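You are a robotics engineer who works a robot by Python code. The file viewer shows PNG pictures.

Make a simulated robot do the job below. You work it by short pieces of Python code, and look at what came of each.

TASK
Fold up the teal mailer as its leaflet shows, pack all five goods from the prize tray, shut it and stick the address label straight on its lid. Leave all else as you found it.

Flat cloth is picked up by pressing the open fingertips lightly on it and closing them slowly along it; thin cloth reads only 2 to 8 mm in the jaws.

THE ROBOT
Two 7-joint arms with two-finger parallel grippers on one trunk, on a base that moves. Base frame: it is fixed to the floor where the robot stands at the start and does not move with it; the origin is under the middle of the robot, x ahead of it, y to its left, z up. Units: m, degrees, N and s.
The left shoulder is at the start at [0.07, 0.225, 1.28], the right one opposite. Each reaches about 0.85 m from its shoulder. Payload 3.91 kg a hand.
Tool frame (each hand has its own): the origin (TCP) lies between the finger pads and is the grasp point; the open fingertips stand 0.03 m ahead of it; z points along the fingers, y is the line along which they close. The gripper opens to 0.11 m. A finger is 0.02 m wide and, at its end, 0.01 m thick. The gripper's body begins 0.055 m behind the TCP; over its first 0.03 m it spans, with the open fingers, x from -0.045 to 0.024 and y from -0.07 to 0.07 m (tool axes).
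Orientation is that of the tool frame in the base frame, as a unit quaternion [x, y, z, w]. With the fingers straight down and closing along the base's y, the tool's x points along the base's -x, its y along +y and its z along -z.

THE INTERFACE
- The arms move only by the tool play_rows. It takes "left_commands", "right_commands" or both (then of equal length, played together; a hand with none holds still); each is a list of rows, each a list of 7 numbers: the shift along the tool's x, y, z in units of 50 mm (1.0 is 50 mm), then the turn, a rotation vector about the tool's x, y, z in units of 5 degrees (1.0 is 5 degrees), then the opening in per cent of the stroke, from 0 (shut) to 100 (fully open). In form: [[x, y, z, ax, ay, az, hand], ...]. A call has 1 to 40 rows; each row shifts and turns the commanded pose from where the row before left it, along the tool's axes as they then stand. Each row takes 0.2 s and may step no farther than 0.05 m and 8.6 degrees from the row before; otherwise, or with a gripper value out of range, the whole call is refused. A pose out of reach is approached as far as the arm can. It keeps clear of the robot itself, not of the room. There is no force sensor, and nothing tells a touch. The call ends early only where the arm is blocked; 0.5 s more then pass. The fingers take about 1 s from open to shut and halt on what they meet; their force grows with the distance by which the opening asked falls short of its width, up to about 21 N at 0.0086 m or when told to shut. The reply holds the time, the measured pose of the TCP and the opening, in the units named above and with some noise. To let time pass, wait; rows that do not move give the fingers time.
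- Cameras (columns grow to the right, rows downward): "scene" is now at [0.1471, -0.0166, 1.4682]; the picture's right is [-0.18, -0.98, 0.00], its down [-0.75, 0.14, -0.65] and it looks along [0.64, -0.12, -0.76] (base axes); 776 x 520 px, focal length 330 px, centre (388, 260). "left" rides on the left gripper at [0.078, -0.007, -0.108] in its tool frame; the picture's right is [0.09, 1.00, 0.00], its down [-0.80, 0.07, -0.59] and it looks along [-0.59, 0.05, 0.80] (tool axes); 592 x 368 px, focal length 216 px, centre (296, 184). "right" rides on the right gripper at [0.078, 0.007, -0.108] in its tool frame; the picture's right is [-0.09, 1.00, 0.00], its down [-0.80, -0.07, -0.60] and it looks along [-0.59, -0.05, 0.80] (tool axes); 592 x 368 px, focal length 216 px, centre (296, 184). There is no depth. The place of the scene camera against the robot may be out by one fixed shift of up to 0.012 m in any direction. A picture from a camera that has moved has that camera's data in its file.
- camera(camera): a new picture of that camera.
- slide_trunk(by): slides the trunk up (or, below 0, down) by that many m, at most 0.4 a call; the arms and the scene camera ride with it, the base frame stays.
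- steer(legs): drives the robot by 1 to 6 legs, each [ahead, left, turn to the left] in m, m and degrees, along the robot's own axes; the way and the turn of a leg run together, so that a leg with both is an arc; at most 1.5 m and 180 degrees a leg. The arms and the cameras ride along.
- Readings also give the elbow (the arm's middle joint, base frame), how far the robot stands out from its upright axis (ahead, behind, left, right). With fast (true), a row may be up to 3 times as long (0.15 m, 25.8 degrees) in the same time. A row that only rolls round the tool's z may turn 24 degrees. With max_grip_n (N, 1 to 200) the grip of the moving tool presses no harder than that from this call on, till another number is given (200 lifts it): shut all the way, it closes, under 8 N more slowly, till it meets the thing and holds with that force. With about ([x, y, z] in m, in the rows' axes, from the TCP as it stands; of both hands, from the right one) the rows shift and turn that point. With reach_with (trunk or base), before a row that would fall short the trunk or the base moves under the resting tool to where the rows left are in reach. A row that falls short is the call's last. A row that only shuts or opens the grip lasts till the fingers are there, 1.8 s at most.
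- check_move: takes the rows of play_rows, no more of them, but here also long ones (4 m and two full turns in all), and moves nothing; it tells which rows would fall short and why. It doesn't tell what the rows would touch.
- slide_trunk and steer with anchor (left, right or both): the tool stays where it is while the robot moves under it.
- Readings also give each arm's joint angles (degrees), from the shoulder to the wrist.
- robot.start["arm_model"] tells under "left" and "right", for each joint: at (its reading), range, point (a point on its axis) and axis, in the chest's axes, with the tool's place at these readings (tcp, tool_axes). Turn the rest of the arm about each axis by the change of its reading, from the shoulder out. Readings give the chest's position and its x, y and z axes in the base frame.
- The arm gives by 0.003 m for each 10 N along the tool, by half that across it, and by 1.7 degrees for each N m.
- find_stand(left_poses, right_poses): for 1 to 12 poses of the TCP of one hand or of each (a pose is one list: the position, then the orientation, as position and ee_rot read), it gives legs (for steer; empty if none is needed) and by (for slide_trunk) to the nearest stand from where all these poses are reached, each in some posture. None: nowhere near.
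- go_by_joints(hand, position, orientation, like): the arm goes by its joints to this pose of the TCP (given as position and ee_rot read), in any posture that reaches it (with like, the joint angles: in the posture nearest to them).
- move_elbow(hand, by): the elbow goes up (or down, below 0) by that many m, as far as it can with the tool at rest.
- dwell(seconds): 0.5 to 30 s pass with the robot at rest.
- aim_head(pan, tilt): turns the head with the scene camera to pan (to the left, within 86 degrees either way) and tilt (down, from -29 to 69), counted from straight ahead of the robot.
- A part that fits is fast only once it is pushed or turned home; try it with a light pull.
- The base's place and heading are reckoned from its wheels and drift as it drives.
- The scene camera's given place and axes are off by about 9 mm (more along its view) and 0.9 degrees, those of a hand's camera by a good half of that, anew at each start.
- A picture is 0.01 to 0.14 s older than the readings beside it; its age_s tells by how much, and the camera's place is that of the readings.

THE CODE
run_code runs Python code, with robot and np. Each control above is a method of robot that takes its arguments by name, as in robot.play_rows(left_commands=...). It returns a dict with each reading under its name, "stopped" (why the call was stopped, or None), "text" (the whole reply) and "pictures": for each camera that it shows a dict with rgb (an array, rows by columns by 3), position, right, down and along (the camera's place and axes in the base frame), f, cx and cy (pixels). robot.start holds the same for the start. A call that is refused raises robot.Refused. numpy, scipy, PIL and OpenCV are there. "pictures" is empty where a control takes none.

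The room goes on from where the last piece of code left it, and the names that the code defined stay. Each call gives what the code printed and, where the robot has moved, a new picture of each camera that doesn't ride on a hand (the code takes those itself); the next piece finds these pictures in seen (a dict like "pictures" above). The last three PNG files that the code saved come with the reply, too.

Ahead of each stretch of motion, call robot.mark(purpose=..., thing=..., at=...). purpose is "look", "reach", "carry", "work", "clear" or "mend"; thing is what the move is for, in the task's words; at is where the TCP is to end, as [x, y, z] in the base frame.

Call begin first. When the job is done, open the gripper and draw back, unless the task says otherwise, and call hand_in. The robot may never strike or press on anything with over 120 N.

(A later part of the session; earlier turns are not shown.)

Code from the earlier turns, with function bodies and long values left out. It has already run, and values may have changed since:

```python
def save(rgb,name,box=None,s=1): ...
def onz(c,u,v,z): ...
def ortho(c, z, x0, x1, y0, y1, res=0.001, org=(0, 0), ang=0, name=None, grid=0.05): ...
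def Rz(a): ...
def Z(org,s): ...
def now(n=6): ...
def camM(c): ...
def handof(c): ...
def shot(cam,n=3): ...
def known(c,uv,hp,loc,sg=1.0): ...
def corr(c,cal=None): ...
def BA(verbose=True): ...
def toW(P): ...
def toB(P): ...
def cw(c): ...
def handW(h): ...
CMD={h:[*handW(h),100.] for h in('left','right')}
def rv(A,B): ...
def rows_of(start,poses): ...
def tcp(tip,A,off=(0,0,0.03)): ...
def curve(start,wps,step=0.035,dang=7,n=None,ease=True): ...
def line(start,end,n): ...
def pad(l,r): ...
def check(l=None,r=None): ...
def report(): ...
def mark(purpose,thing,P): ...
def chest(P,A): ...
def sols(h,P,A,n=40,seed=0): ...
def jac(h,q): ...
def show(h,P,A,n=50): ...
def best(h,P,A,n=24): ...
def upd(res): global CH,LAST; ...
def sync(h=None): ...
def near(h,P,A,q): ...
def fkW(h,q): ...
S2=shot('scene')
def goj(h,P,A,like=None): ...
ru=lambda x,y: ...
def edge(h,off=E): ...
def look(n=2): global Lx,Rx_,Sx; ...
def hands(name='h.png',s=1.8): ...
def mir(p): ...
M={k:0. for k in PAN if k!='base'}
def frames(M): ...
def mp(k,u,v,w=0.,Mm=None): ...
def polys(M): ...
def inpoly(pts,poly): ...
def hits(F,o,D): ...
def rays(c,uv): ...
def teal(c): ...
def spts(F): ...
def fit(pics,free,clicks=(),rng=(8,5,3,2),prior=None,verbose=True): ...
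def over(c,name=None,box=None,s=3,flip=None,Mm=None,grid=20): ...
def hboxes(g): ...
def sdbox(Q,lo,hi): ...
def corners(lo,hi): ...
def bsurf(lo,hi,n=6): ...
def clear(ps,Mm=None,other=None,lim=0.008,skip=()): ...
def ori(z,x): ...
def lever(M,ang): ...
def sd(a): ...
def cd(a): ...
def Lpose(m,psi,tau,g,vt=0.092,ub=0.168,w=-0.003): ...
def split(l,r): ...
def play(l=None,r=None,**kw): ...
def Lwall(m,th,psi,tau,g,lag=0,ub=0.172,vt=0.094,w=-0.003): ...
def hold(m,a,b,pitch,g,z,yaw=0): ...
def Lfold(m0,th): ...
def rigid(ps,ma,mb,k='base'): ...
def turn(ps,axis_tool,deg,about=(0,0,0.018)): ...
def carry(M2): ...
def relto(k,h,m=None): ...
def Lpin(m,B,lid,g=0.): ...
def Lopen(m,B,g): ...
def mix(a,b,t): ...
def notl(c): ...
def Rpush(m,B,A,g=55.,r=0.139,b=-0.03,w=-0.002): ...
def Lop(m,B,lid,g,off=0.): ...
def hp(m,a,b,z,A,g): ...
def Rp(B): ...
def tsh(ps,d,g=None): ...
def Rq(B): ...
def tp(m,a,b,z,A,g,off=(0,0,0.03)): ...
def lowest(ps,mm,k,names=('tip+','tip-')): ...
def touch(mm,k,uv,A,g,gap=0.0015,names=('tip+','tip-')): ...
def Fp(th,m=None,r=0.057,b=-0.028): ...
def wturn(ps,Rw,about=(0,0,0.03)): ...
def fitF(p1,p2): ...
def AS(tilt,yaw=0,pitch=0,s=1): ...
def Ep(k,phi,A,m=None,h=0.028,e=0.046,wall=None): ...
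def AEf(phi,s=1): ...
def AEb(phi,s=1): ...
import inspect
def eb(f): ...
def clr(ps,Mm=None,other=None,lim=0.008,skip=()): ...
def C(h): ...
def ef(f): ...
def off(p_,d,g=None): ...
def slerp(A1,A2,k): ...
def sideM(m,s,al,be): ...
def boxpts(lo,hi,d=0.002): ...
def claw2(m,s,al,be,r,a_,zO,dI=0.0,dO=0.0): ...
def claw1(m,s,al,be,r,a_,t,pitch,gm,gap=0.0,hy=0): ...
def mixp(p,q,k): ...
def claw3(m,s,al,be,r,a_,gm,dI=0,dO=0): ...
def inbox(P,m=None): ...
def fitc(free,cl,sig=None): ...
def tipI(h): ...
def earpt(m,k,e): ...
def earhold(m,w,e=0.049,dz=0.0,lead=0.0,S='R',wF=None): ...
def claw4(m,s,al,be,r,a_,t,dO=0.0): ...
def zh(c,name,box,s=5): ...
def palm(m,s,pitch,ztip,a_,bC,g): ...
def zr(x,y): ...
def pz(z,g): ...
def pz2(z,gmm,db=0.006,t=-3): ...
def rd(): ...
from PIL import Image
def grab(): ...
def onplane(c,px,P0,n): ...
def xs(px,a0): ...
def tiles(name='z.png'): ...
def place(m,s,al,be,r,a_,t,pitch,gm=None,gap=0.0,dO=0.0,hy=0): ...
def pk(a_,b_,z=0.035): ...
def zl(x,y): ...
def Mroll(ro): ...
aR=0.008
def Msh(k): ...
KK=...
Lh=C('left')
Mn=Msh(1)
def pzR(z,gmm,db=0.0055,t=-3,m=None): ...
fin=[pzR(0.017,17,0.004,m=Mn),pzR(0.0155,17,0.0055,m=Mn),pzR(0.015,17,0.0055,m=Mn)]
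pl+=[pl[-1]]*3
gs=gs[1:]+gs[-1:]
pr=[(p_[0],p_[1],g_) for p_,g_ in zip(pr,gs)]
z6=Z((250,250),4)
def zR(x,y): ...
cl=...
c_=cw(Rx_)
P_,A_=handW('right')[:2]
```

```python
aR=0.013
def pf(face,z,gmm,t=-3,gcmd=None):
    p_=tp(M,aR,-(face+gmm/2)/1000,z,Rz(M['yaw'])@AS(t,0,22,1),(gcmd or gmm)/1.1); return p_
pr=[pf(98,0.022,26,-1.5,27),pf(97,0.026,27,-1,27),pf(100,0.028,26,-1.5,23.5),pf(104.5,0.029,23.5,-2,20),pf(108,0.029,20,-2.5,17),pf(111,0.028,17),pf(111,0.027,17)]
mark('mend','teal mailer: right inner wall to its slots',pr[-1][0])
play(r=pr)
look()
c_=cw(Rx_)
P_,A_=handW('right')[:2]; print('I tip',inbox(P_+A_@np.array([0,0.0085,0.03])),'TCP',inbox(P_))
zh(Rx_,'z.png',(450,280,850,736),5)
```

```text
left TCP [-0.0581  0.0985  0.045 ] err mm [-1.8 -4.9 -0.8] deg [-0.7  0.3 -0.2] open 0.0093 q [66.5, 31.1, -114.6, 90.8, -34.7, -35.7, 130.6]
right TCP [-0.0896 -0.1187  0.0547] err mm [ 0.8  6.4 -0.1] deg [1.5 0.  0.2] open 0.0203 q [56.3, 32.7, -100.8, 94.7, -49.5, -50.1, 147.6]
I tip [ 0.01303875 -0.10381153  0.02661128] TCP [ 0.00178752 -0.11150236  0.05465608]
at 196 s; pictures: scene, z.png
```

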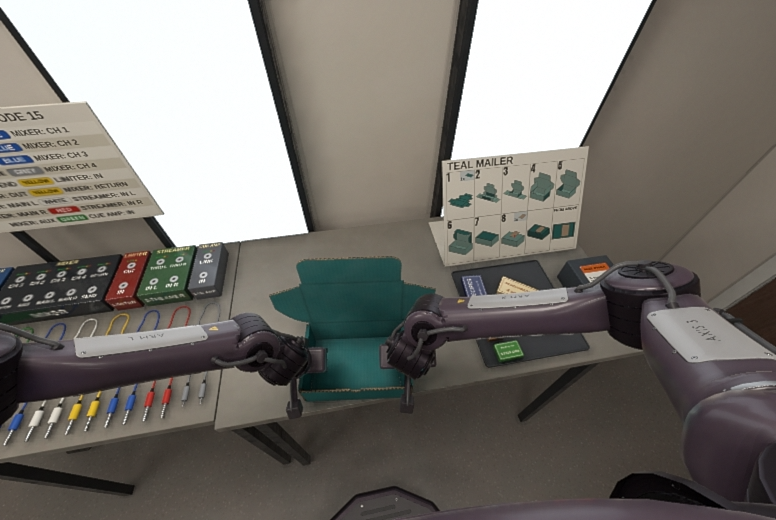

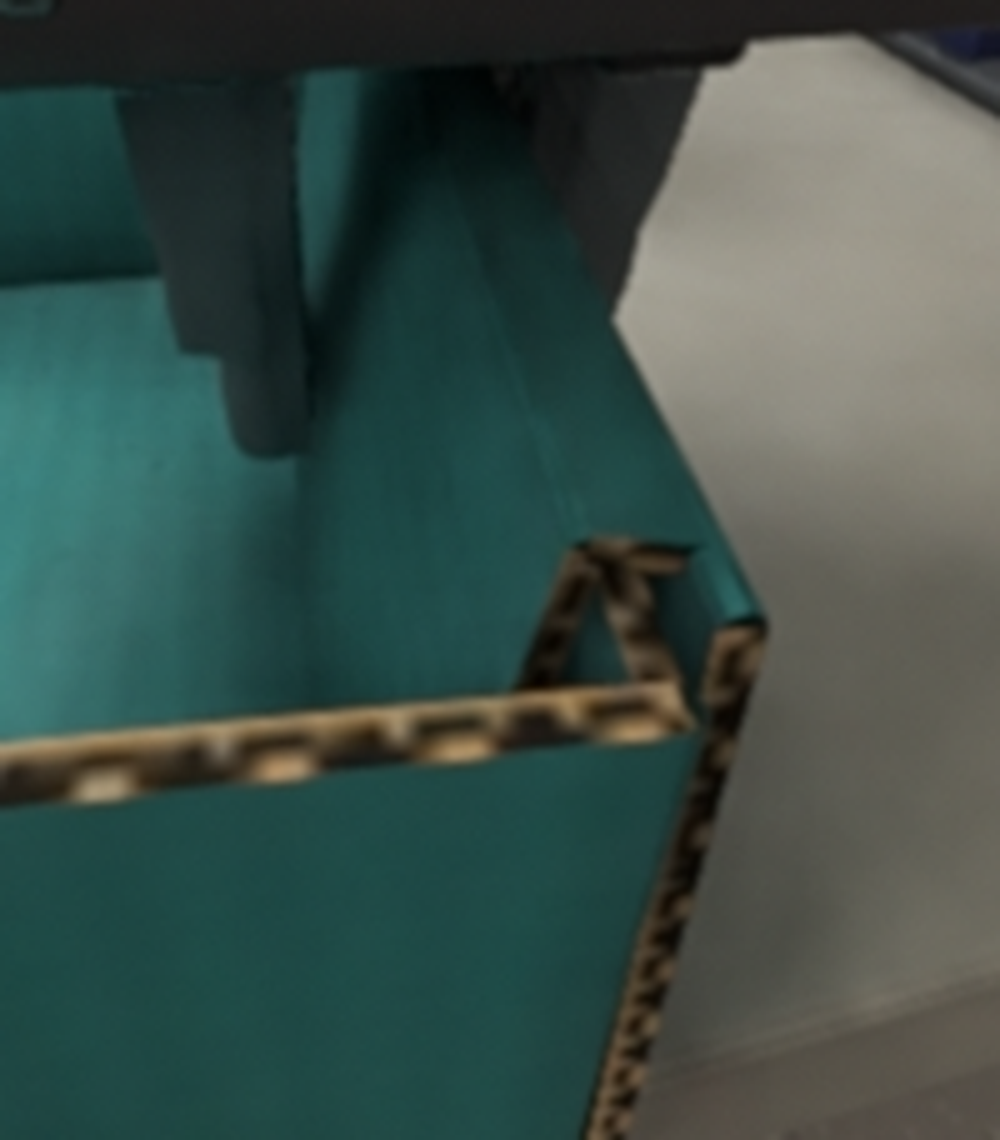

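```python
def pc(bc,z,t,g): return tp(M,aR,-bc/1000,z,Rz(M['yaw'])@AS(t,0,22,1),g)
pr=[pc(115,0.028,-1.5,0),pc(113.5,0.029,0,0),pc(113.5,0.029,0,0),pc(113.5,0.029,0,0)]
mark('work','teal mailer: lock right tabs in their slots',pr[-1][0])
play(r=pr)
look()
zh(Rx_,'z.png',(450,280,850,736),5)
zh(Lx,'l.png',(300,280,1184,736),3)
```

```text
left TCP [-0.058   0.1024  0.046 ] err mm [-1.7 -1.   0.2] deg [-0.3  0.2 -0.3] open 0.0093 q [66.6, 31.4, -114.7, 90.8, -34.9, -35.7, 130.5]
right TCP [-0.0896 -0.1199  0.0551] err mm [ 0.3  0.7 -1.7] deg [-0.2  0.3 -0.1] open 0.0089 q [56.5, 33.8, -101.4, 95.4, -47.0, -49.2, 145.5]
at 198 s; pictures: scene, z.png, l.png
```

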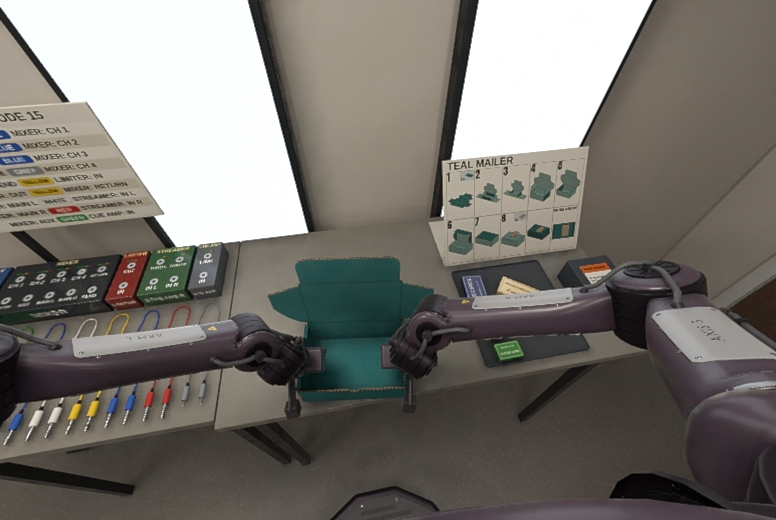

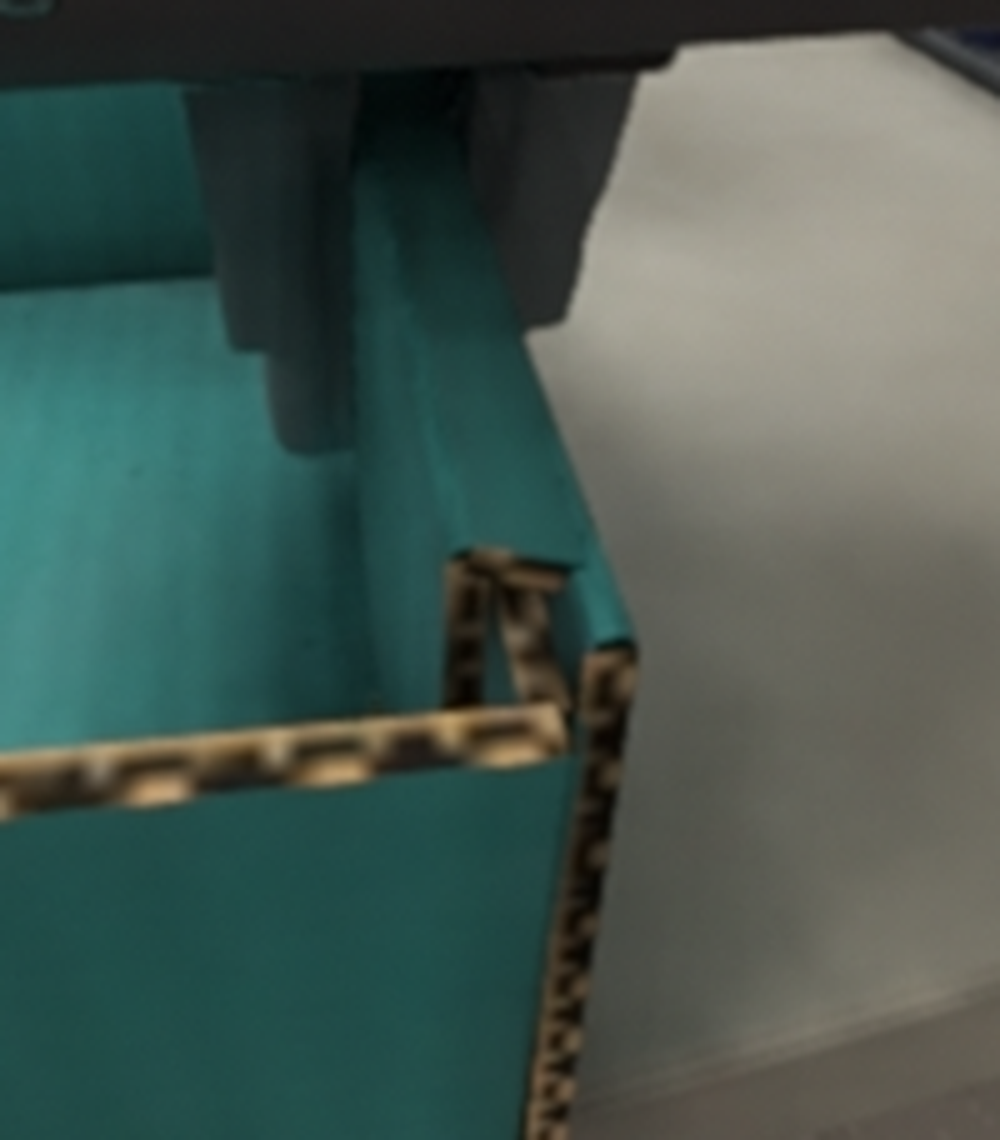

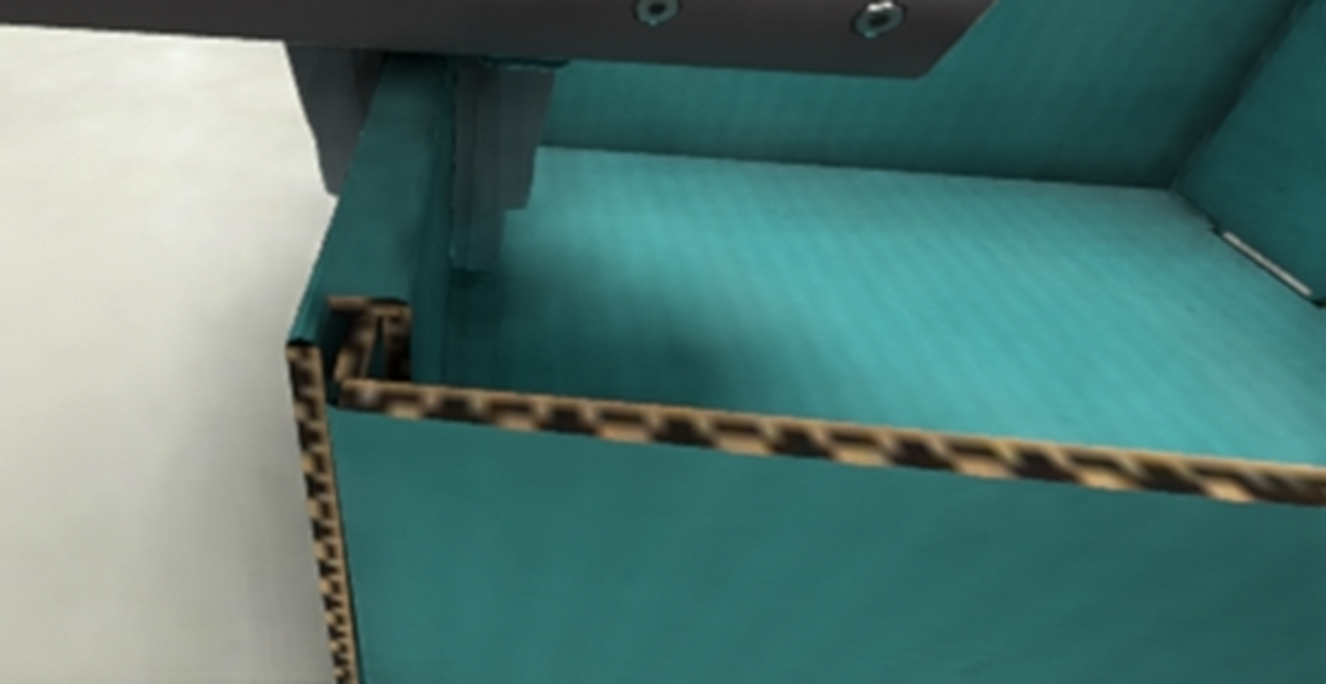

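```python
g17=17/1.1
pr=[pc(114,0.028,-1,g17),pc(116.5,0.027,-2.5,g17),pc(118.5,0.022,-3,g17),pc(119,0.016,-3,g17),pc(119,0.010,-3,g17),pc(119,0.004,-3,g17),pc(119,0.001,-3,g17),pc(119,0.001,-3,g17)]
play(r=pr)
look()
zh(Rx_,'z.png',(450,280,850,736),5)
zh(Lx,'l.png',(300,280,1184,736),3)
```

```text
left TCP [-0.0575  0.103   0.0449] err mm [-1.2 -0.4 -0.9] deg [-0.1  0.1 -0.3] open 0.0093 q [66.5, 31.0, -114.6, 90.2, -35.1, -35.6, 130.5]
right TCP [-0.0897 -0.1204  0.0379] err mm [0.6 4.1 9.1] deg [0.9 1.3 0.3] open 0.0175 q [55.5, 30.9, -101.9, 90.6, -47.7, -48.2, 145.7]
at 200 s; pictures: scene, z.png, l.png
```

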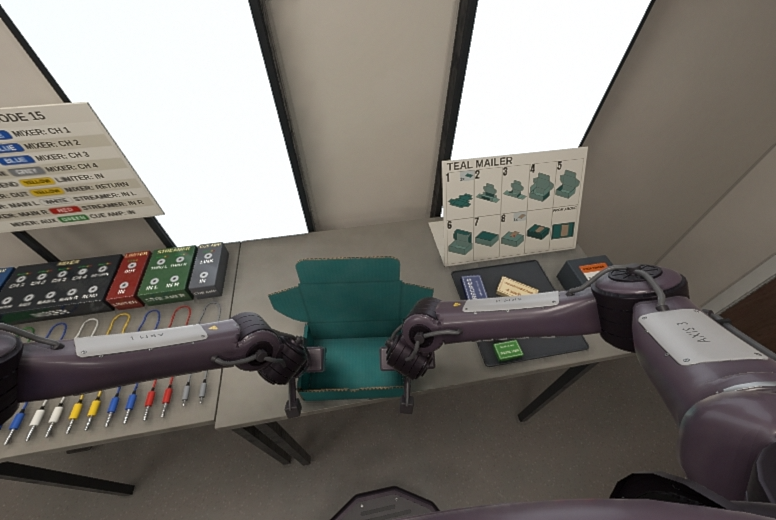

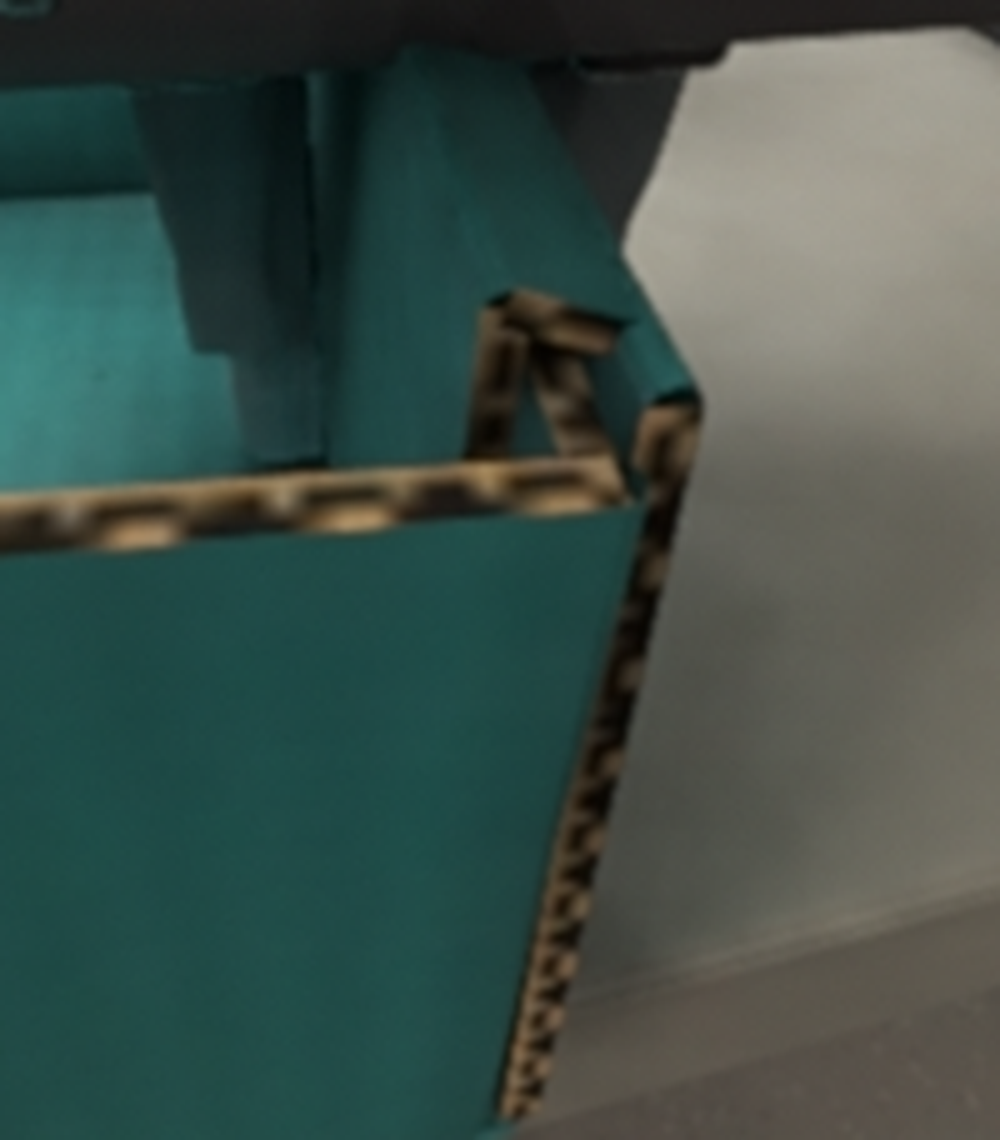

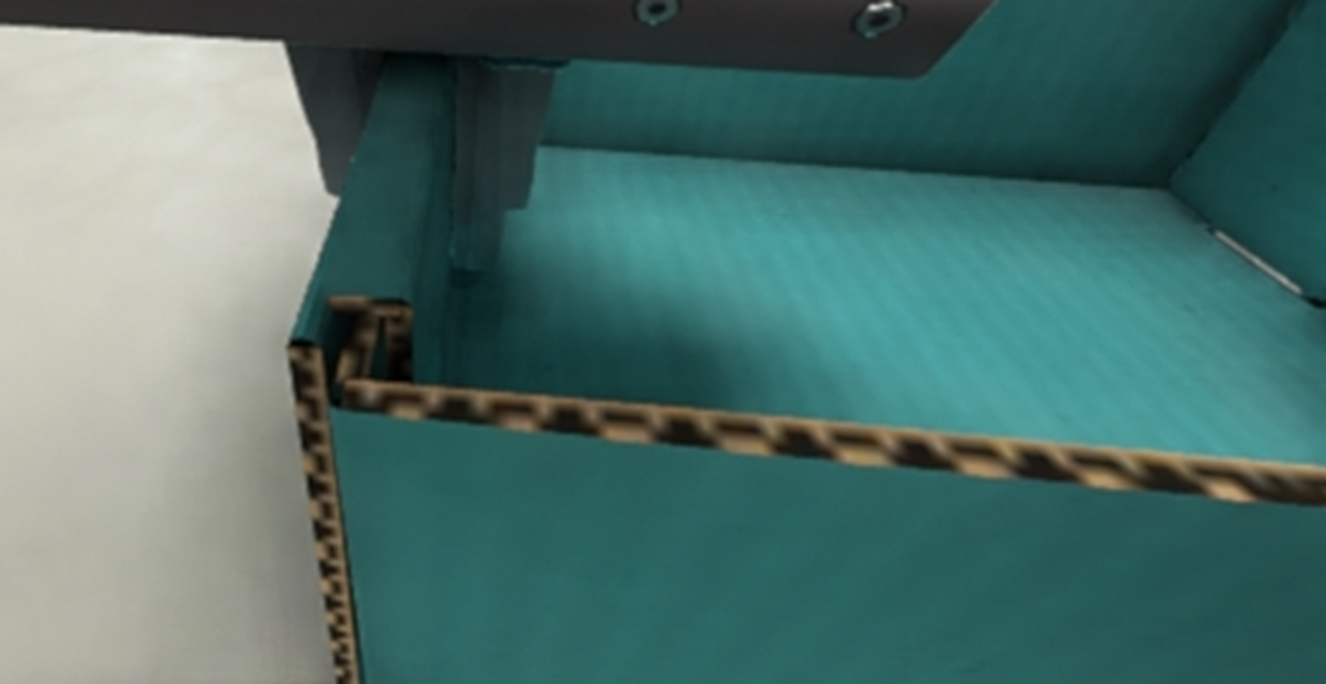

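```python
ims=[]
def grabL():
    look(2); im=Image.fromarray(np.clip(Lx['rgb'],0,255).astype('uint8')).rotate(180).crop((527,185,592,250)).resize((520,520),Image.LANCZOS)
    ims.append(Image.fromarray((255*(np.asarray(im)/255.)**0.8).astype('uint8')))
    im=Image.fromarray(np.clip(Rx_['rgb'],0,255).astype('uint8')).rotate(180).crop((265,145,395,275)).resize((520,520),Image.LANCZOS)
    ims.append(Image.fromarray((255*(np.asarray(im)/255.)**0.7).astype('uint8')))
grabL()
play(r=[pc(119,0.009,-3,g17),pc(119.5,0.015,-3,g17),pc(120.5,0.016,-3,g17),pc(120.5,0.016,-3,g17)])
grabL()
P_,A_=handW('right')[:2]; print('I tip',inbox(P_+A_@np.array([0,0.0085,0.03])))
ims=[ims[0],ims[2],Image.new('RGB',(520,520)),ims[1],ims[3]]; tiles()
```

```text
left TCP [-0.0579  0.1012  0.0461] err mm [-1.6 -2.1  0.3] deg [-0.5  0.1 -0.4] open 0.0093 q [66.6, 31.3, -114.6, 90.9, -34.8, -35.7, 130.5]
right TCP [-0.0898 -0.1232  0.0434] err mm [ 0.7  2.8 -0.4] deg [0.4 0.6 0.3] open 0.0177 q [55.5, 31.7, -101.3, 92.3, -48.9, -49.9, 146.5]
I tip [ 0.01311303 -0.1089117   0.01509002]
at 201 s; pictures: scene, z.png
```

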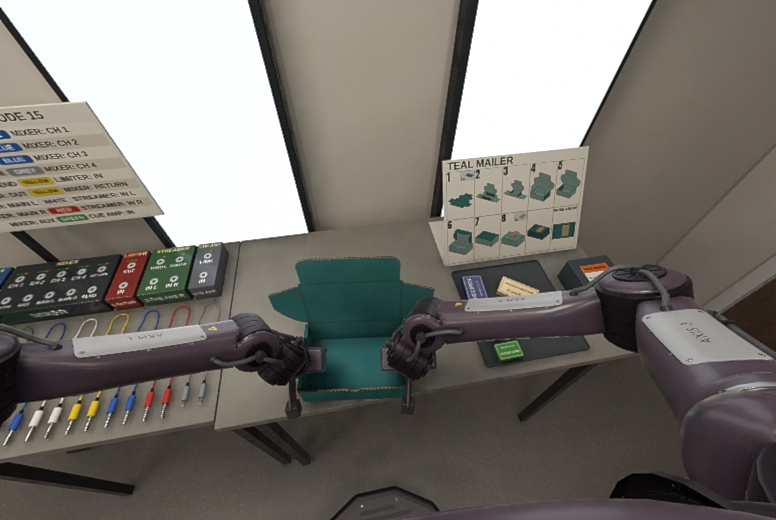

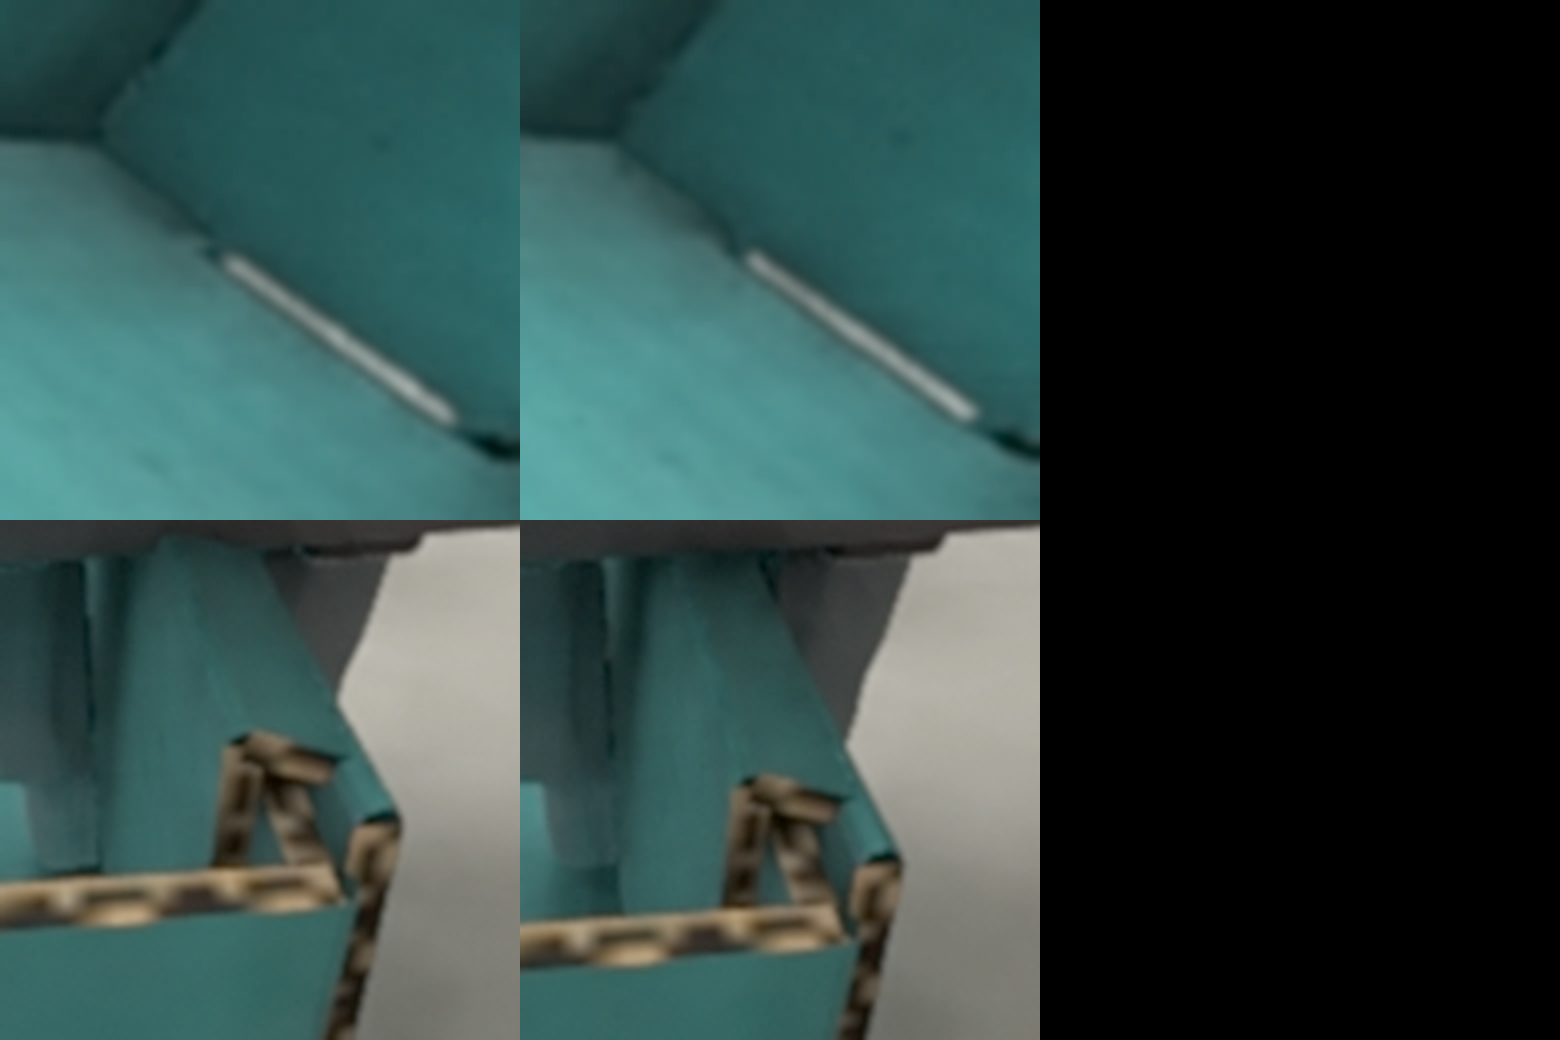

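```python
ims=[]
play(r=[pc(116,0.016,-1.5,0),pc(113.7,0.016,-0.5,0),pc(113.7,0.016,-0.5,0),pc(113.7,0.016,-0.5,0)]); grabL()
gl=6.0/1.1
play(r=[pc(113.7,0.015,-0.5,gl),pc(113.7,0.015,-0.5,gl),pc(113.7,0.013,-0.5,gl),pc(113.7,0.008,-0.5,gl),pc(113.7,0.003,-0.5,gl),pc(113.7,-0.002,-0.5,gl),pc(113.7,-0.002,-0.5,gl)]); grabL()
ims=[ims[0],ims[2],Image.new('RGB',(520,520)),ims[1],ims[3]]; tiles()
```

```text
left TCP [-0.0573  0.1028  0.0464] err mm [-0.9 -0.5  0.5] deg [-0.2  0.1 -0.2] open 0.0093 q [66.6, 31.3, -114.7, 90.8, -35.1, -35.9, 130.5]
right TCP [-0.089  -0.1194  0.043 ] err mm [ 0.9  1.1 -0.8] deg [ 0.1 -0.2  0.2] open 0.0089 q [56.8, 32.5, -104.0, 93.5, -44.2, -48.8, 144.8]
left TCP [-0.0589  0.1026  0.0456] err mm [-2.6 -0.7 -0.2] deg [-0.2  0.2 -0.1] open 0.0093 q [66.5, 31.0, -114.5, 90.1, -35.2, -35.5, 130.6]
right TCP [-0.0903 -0.1189  0.0365] err mm [-0.4  1.7 10.7] deg [0.4 0.8 0.1] open 0.0095 q [56.1, 32.0, -103.5, 91.6, -43.6, -47.3, 143.6]
at 204 s; pictures: scene, z.png
```

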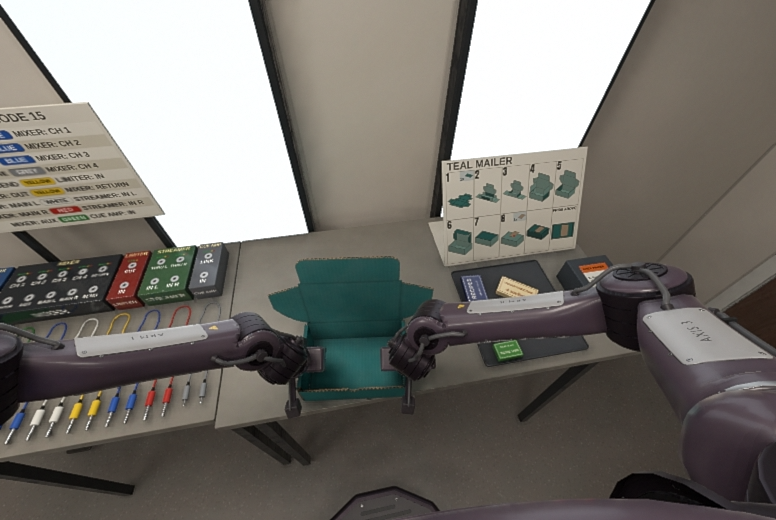

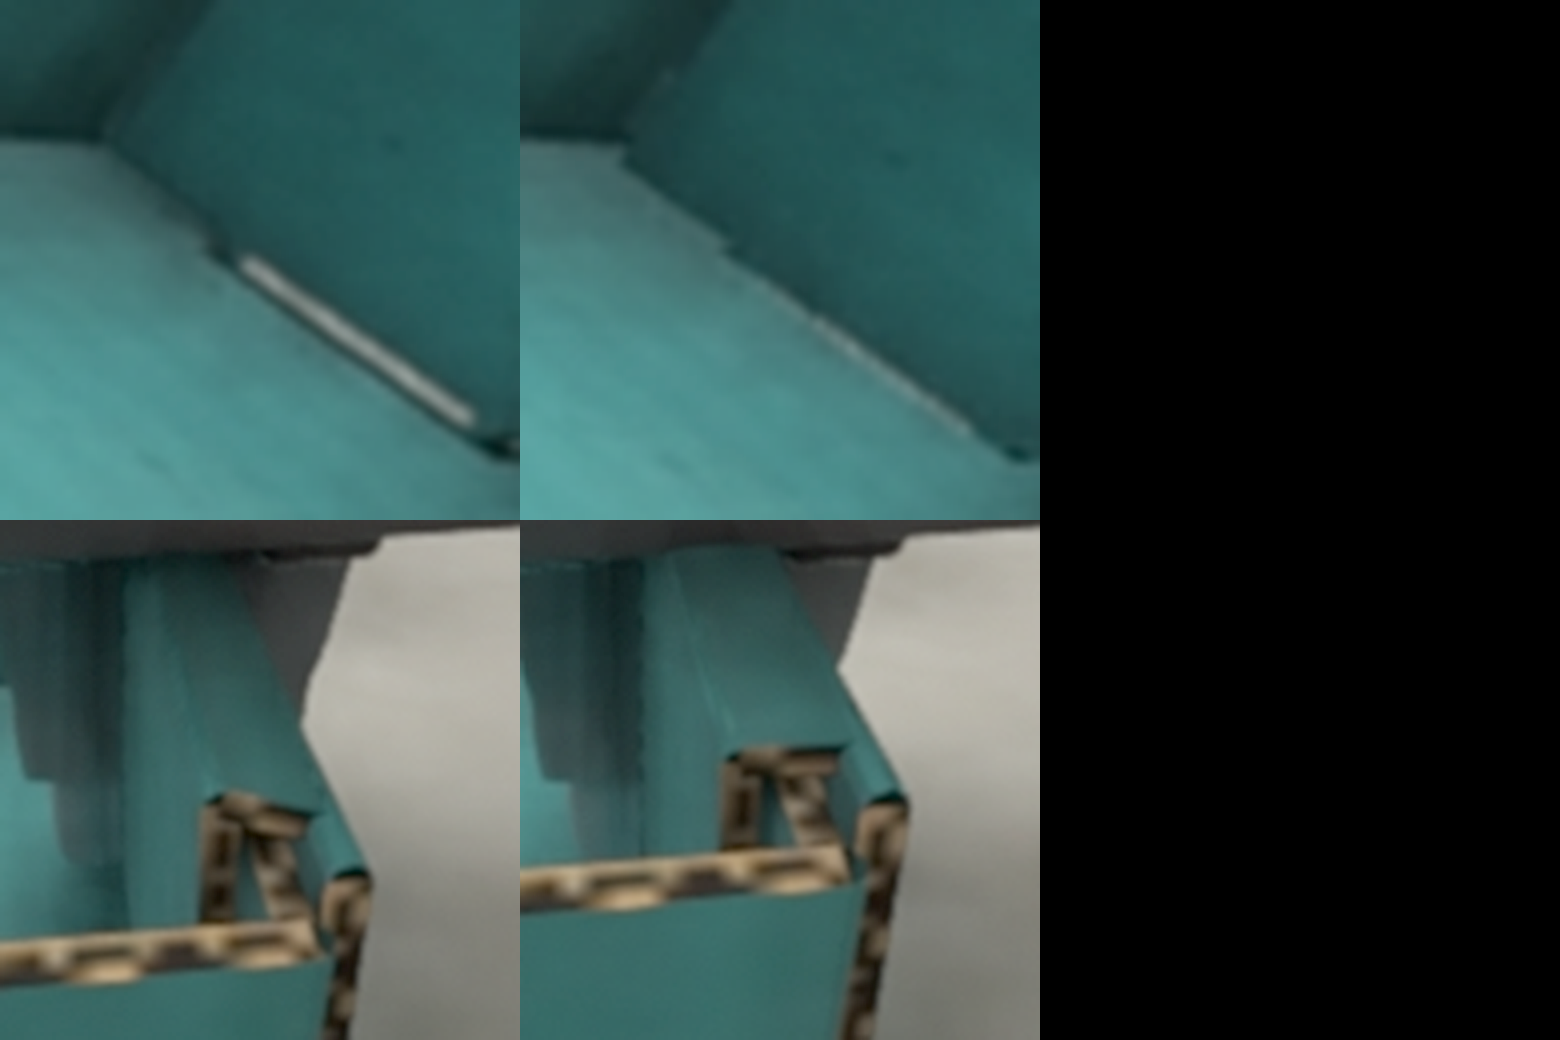

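```python
M.update(sR=90,pR=90,iR=90,eFR=90,eBR=90)
pics={k:v for k,v in globals().items() if isinstance(v,dict) and 'rgb' in v and 'position' in v}
for k,v in pics.items():
    try:
        c=cw(v); print(k,v['rgb'].shape,np.round(c['position'],3),np.round(c['along'],2))
    except Exception as e: print(k,'err',e)
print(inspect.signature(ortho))
o=ortho(cw(S2),0.02,-0.16,0.2,-0.75,-0.28,res=0.0005,name='o1.png')
```

```text
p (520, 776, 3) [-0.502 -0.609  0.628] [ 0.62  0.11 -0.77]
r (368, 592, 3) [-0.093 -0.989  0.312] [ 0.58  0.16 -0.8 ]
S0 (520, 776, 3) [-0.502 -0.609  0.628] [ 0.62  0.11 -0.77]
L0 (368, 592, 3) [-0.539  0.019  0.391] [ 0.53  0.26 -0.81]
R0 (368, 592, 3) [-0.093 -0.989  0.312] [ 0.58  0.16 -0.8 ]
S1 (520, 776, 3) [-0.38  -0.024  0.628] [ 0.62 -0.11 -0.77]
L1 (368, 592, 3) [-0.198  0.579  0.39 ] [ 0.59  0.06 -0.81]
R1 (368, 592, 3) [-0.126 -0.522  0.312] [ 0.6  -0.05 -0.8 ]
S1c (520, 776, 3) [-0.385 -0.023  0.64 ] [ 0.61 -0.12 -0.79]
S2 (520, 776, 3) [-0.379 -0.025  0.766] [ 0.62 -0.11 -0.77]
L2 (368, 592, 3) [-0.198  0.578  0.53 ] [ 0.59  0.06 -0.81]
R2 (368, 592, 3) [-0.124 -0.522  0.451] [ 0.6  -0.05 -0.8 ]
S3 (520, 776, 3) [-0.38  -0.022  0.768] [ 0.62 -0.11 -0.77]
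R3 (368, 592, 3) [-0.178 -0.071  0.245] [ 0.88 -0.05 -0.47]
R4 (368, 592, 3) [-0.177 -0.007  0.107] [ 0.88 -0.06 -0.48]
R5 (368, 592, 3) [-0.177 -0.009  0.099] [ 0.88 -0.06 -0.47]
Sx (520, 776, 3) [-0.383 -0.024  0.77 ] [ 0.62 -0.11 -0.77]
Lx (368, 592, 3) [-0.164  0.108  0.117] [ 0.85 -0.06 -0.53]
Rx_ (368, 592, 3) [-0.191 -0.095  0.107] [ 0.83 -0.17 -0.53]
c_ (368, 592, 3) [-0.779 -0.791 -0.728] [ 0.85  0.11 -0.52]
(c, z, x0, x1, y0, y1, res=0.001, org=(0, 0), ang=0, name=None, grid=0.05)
at 204 s; pictures: o1.png
```

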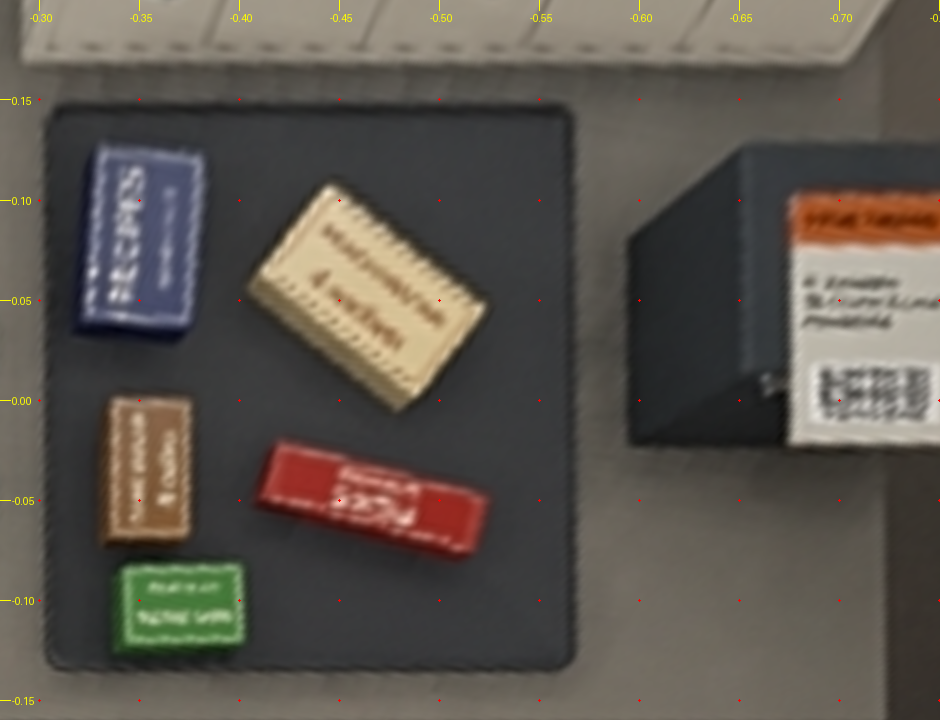

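```python
look(130); report(); print(CMD); print(aR)
```

```text
left TCP [-0.0589  0.1026  0.0456] err mm [-2.6 -0.7 -0.2] deg [-0.2  0.2 -0.1] open 0.0093 q [66.5, 31.0, -114.5, 90.1, -35.2, -35.5, 130.6]
right TCP [-0.0903 -0.1189  0.0365] err mm [-0.4  1.7 10.7] deg [0.4 0.8 0.1] open 0.0095 q [56.1, 32.0, -103.5, 91.6, -43.6, -47.3, 143.6]
{'left': [array([-0.05630436,  0.10333029,  0.04581552]), array([[-0.91956658,  0.12791986,  0.37152902],
       [ 0.11860523,  0.99178451, -0.04791962],
       [-0.37460659,  0.        , -0.92718385]]), 2.0], 'right': [array([-0.08984815, -0.12058083,  0.02581446]), array([[-0.91953059,  0.13145764,  0.37038141],
       [ 0.11888397,  0.99128877, -0.05668491],
       [-0.37460659, -0.0080911 , -0.92714855]]), 5.454545454545454]}
0.013
at 204 s; pictures: none, as the robot has not moved
```

```python
save(Sx['rgb'],'s.png',s=1.6); hands('h.png'); over(Sx,'o.png',box=(180,100,560,420),s=3)
```

```text
at 204 s; pictures: s.png, h.png, o.png
```

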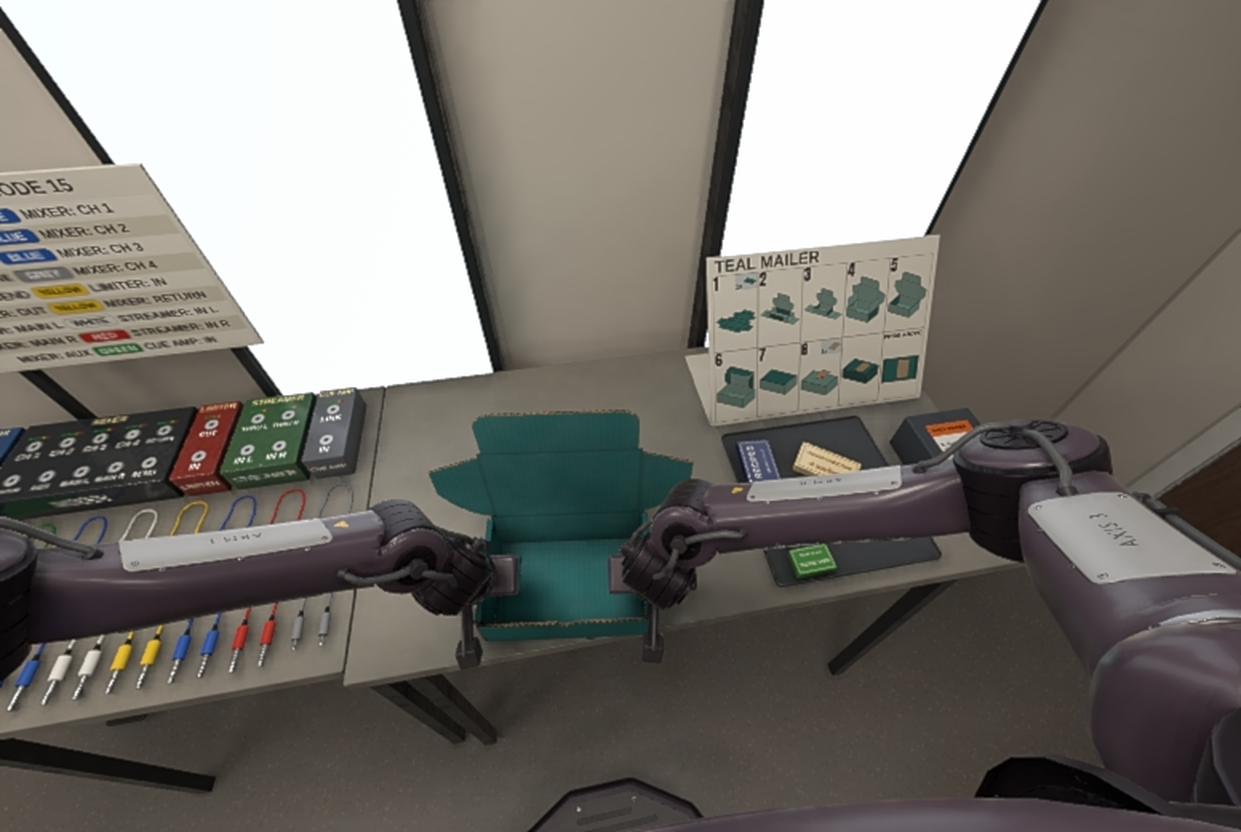

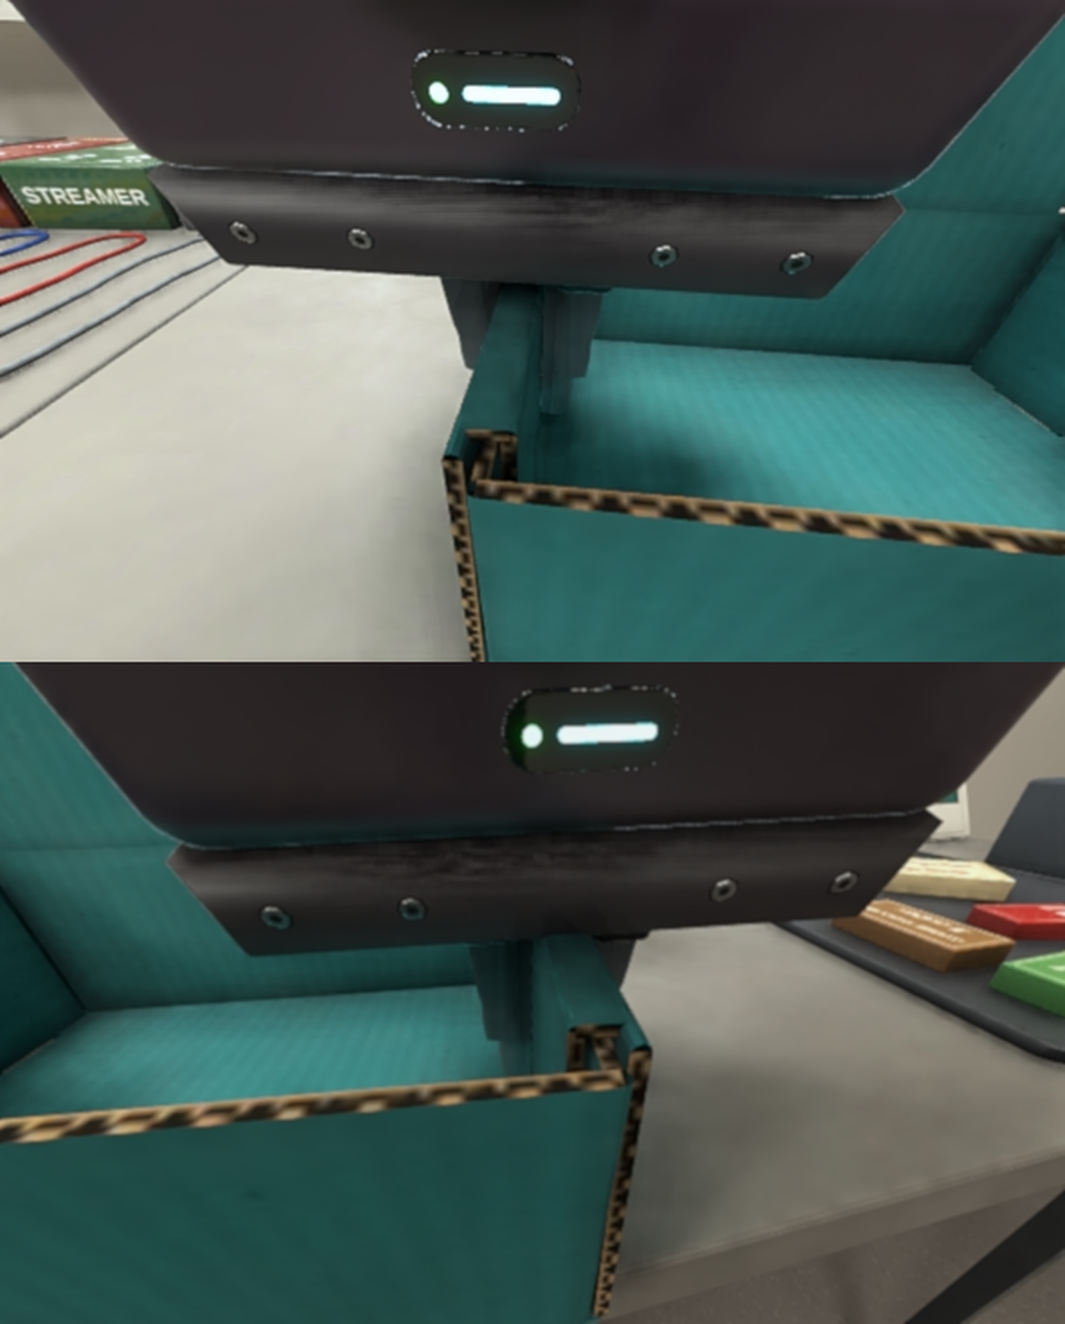

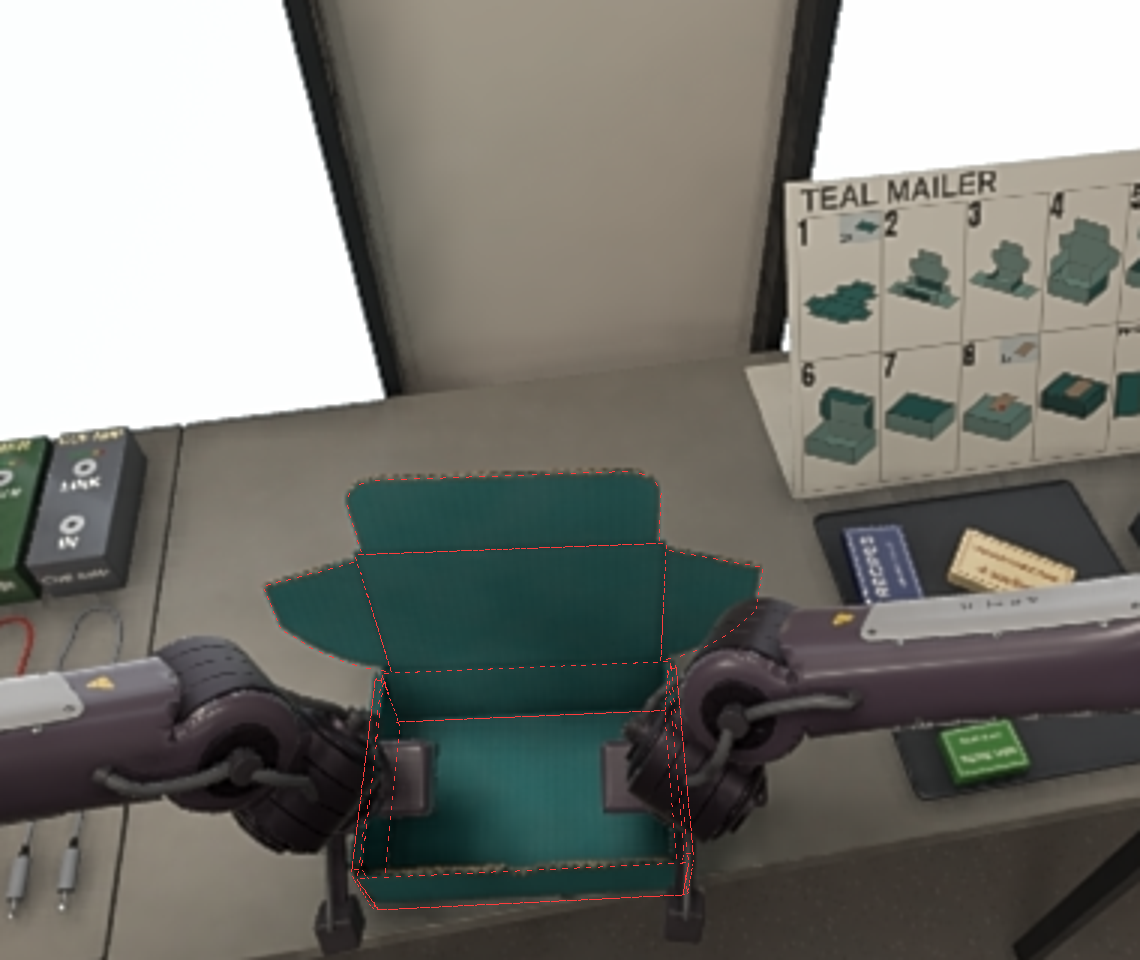

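```python
r0=pc(113.7,0.0155,-0.5,6/1.1); l0=C('left')
M2=dict(M); M2.update(u=-55.,v=-13.,yaw=0.)
l1=rigid(l0,M,M2); r1=rigid(r0,M,M2)
n=5
w=[0.1,0.35,0.65,0.9,1.0]
def mm(t):
    m=dict(M)
    for k in('u','v','yaw'): m[k]=M[k]+(M2[k]-M[k])*t
    return m
L=[l0,l0]+[rigid(l0,M,mm(t)) for t in w]; R=[mixp(C('right'),r0,0.6),r0]+[rigid(r0,M,mm(t)) for t in w]
print(check(L,R))
mark('carry','teal mailer',r1[0]); play(l=L,r=R); M.update(M2)
look(3); hands('h.png'); over(Sx,'o.png',box=(180,100,560,420),s=3)
```

```text
every row is in reach
left TCP [-0.049   0.099   0.0466] err mm [-0.3 -0.9  0.7] deg [-0.4  0.1 -0.4] open 0.0093 q [64.5, 29.5, -110.8, 88.3, -39.3, -38.3, 137.7]
right TCP [-0.0532 -0.1262  0.0419] err mm [ 0.1  0.3 -1.4] deg [-0.1  0.3  0.1] open 0.0094 q [60.2, 32.4, -105.7, 88.7, -40.2, -41.0, 134.0]
at 206 s; pictures: scene, h.png, o.png
```

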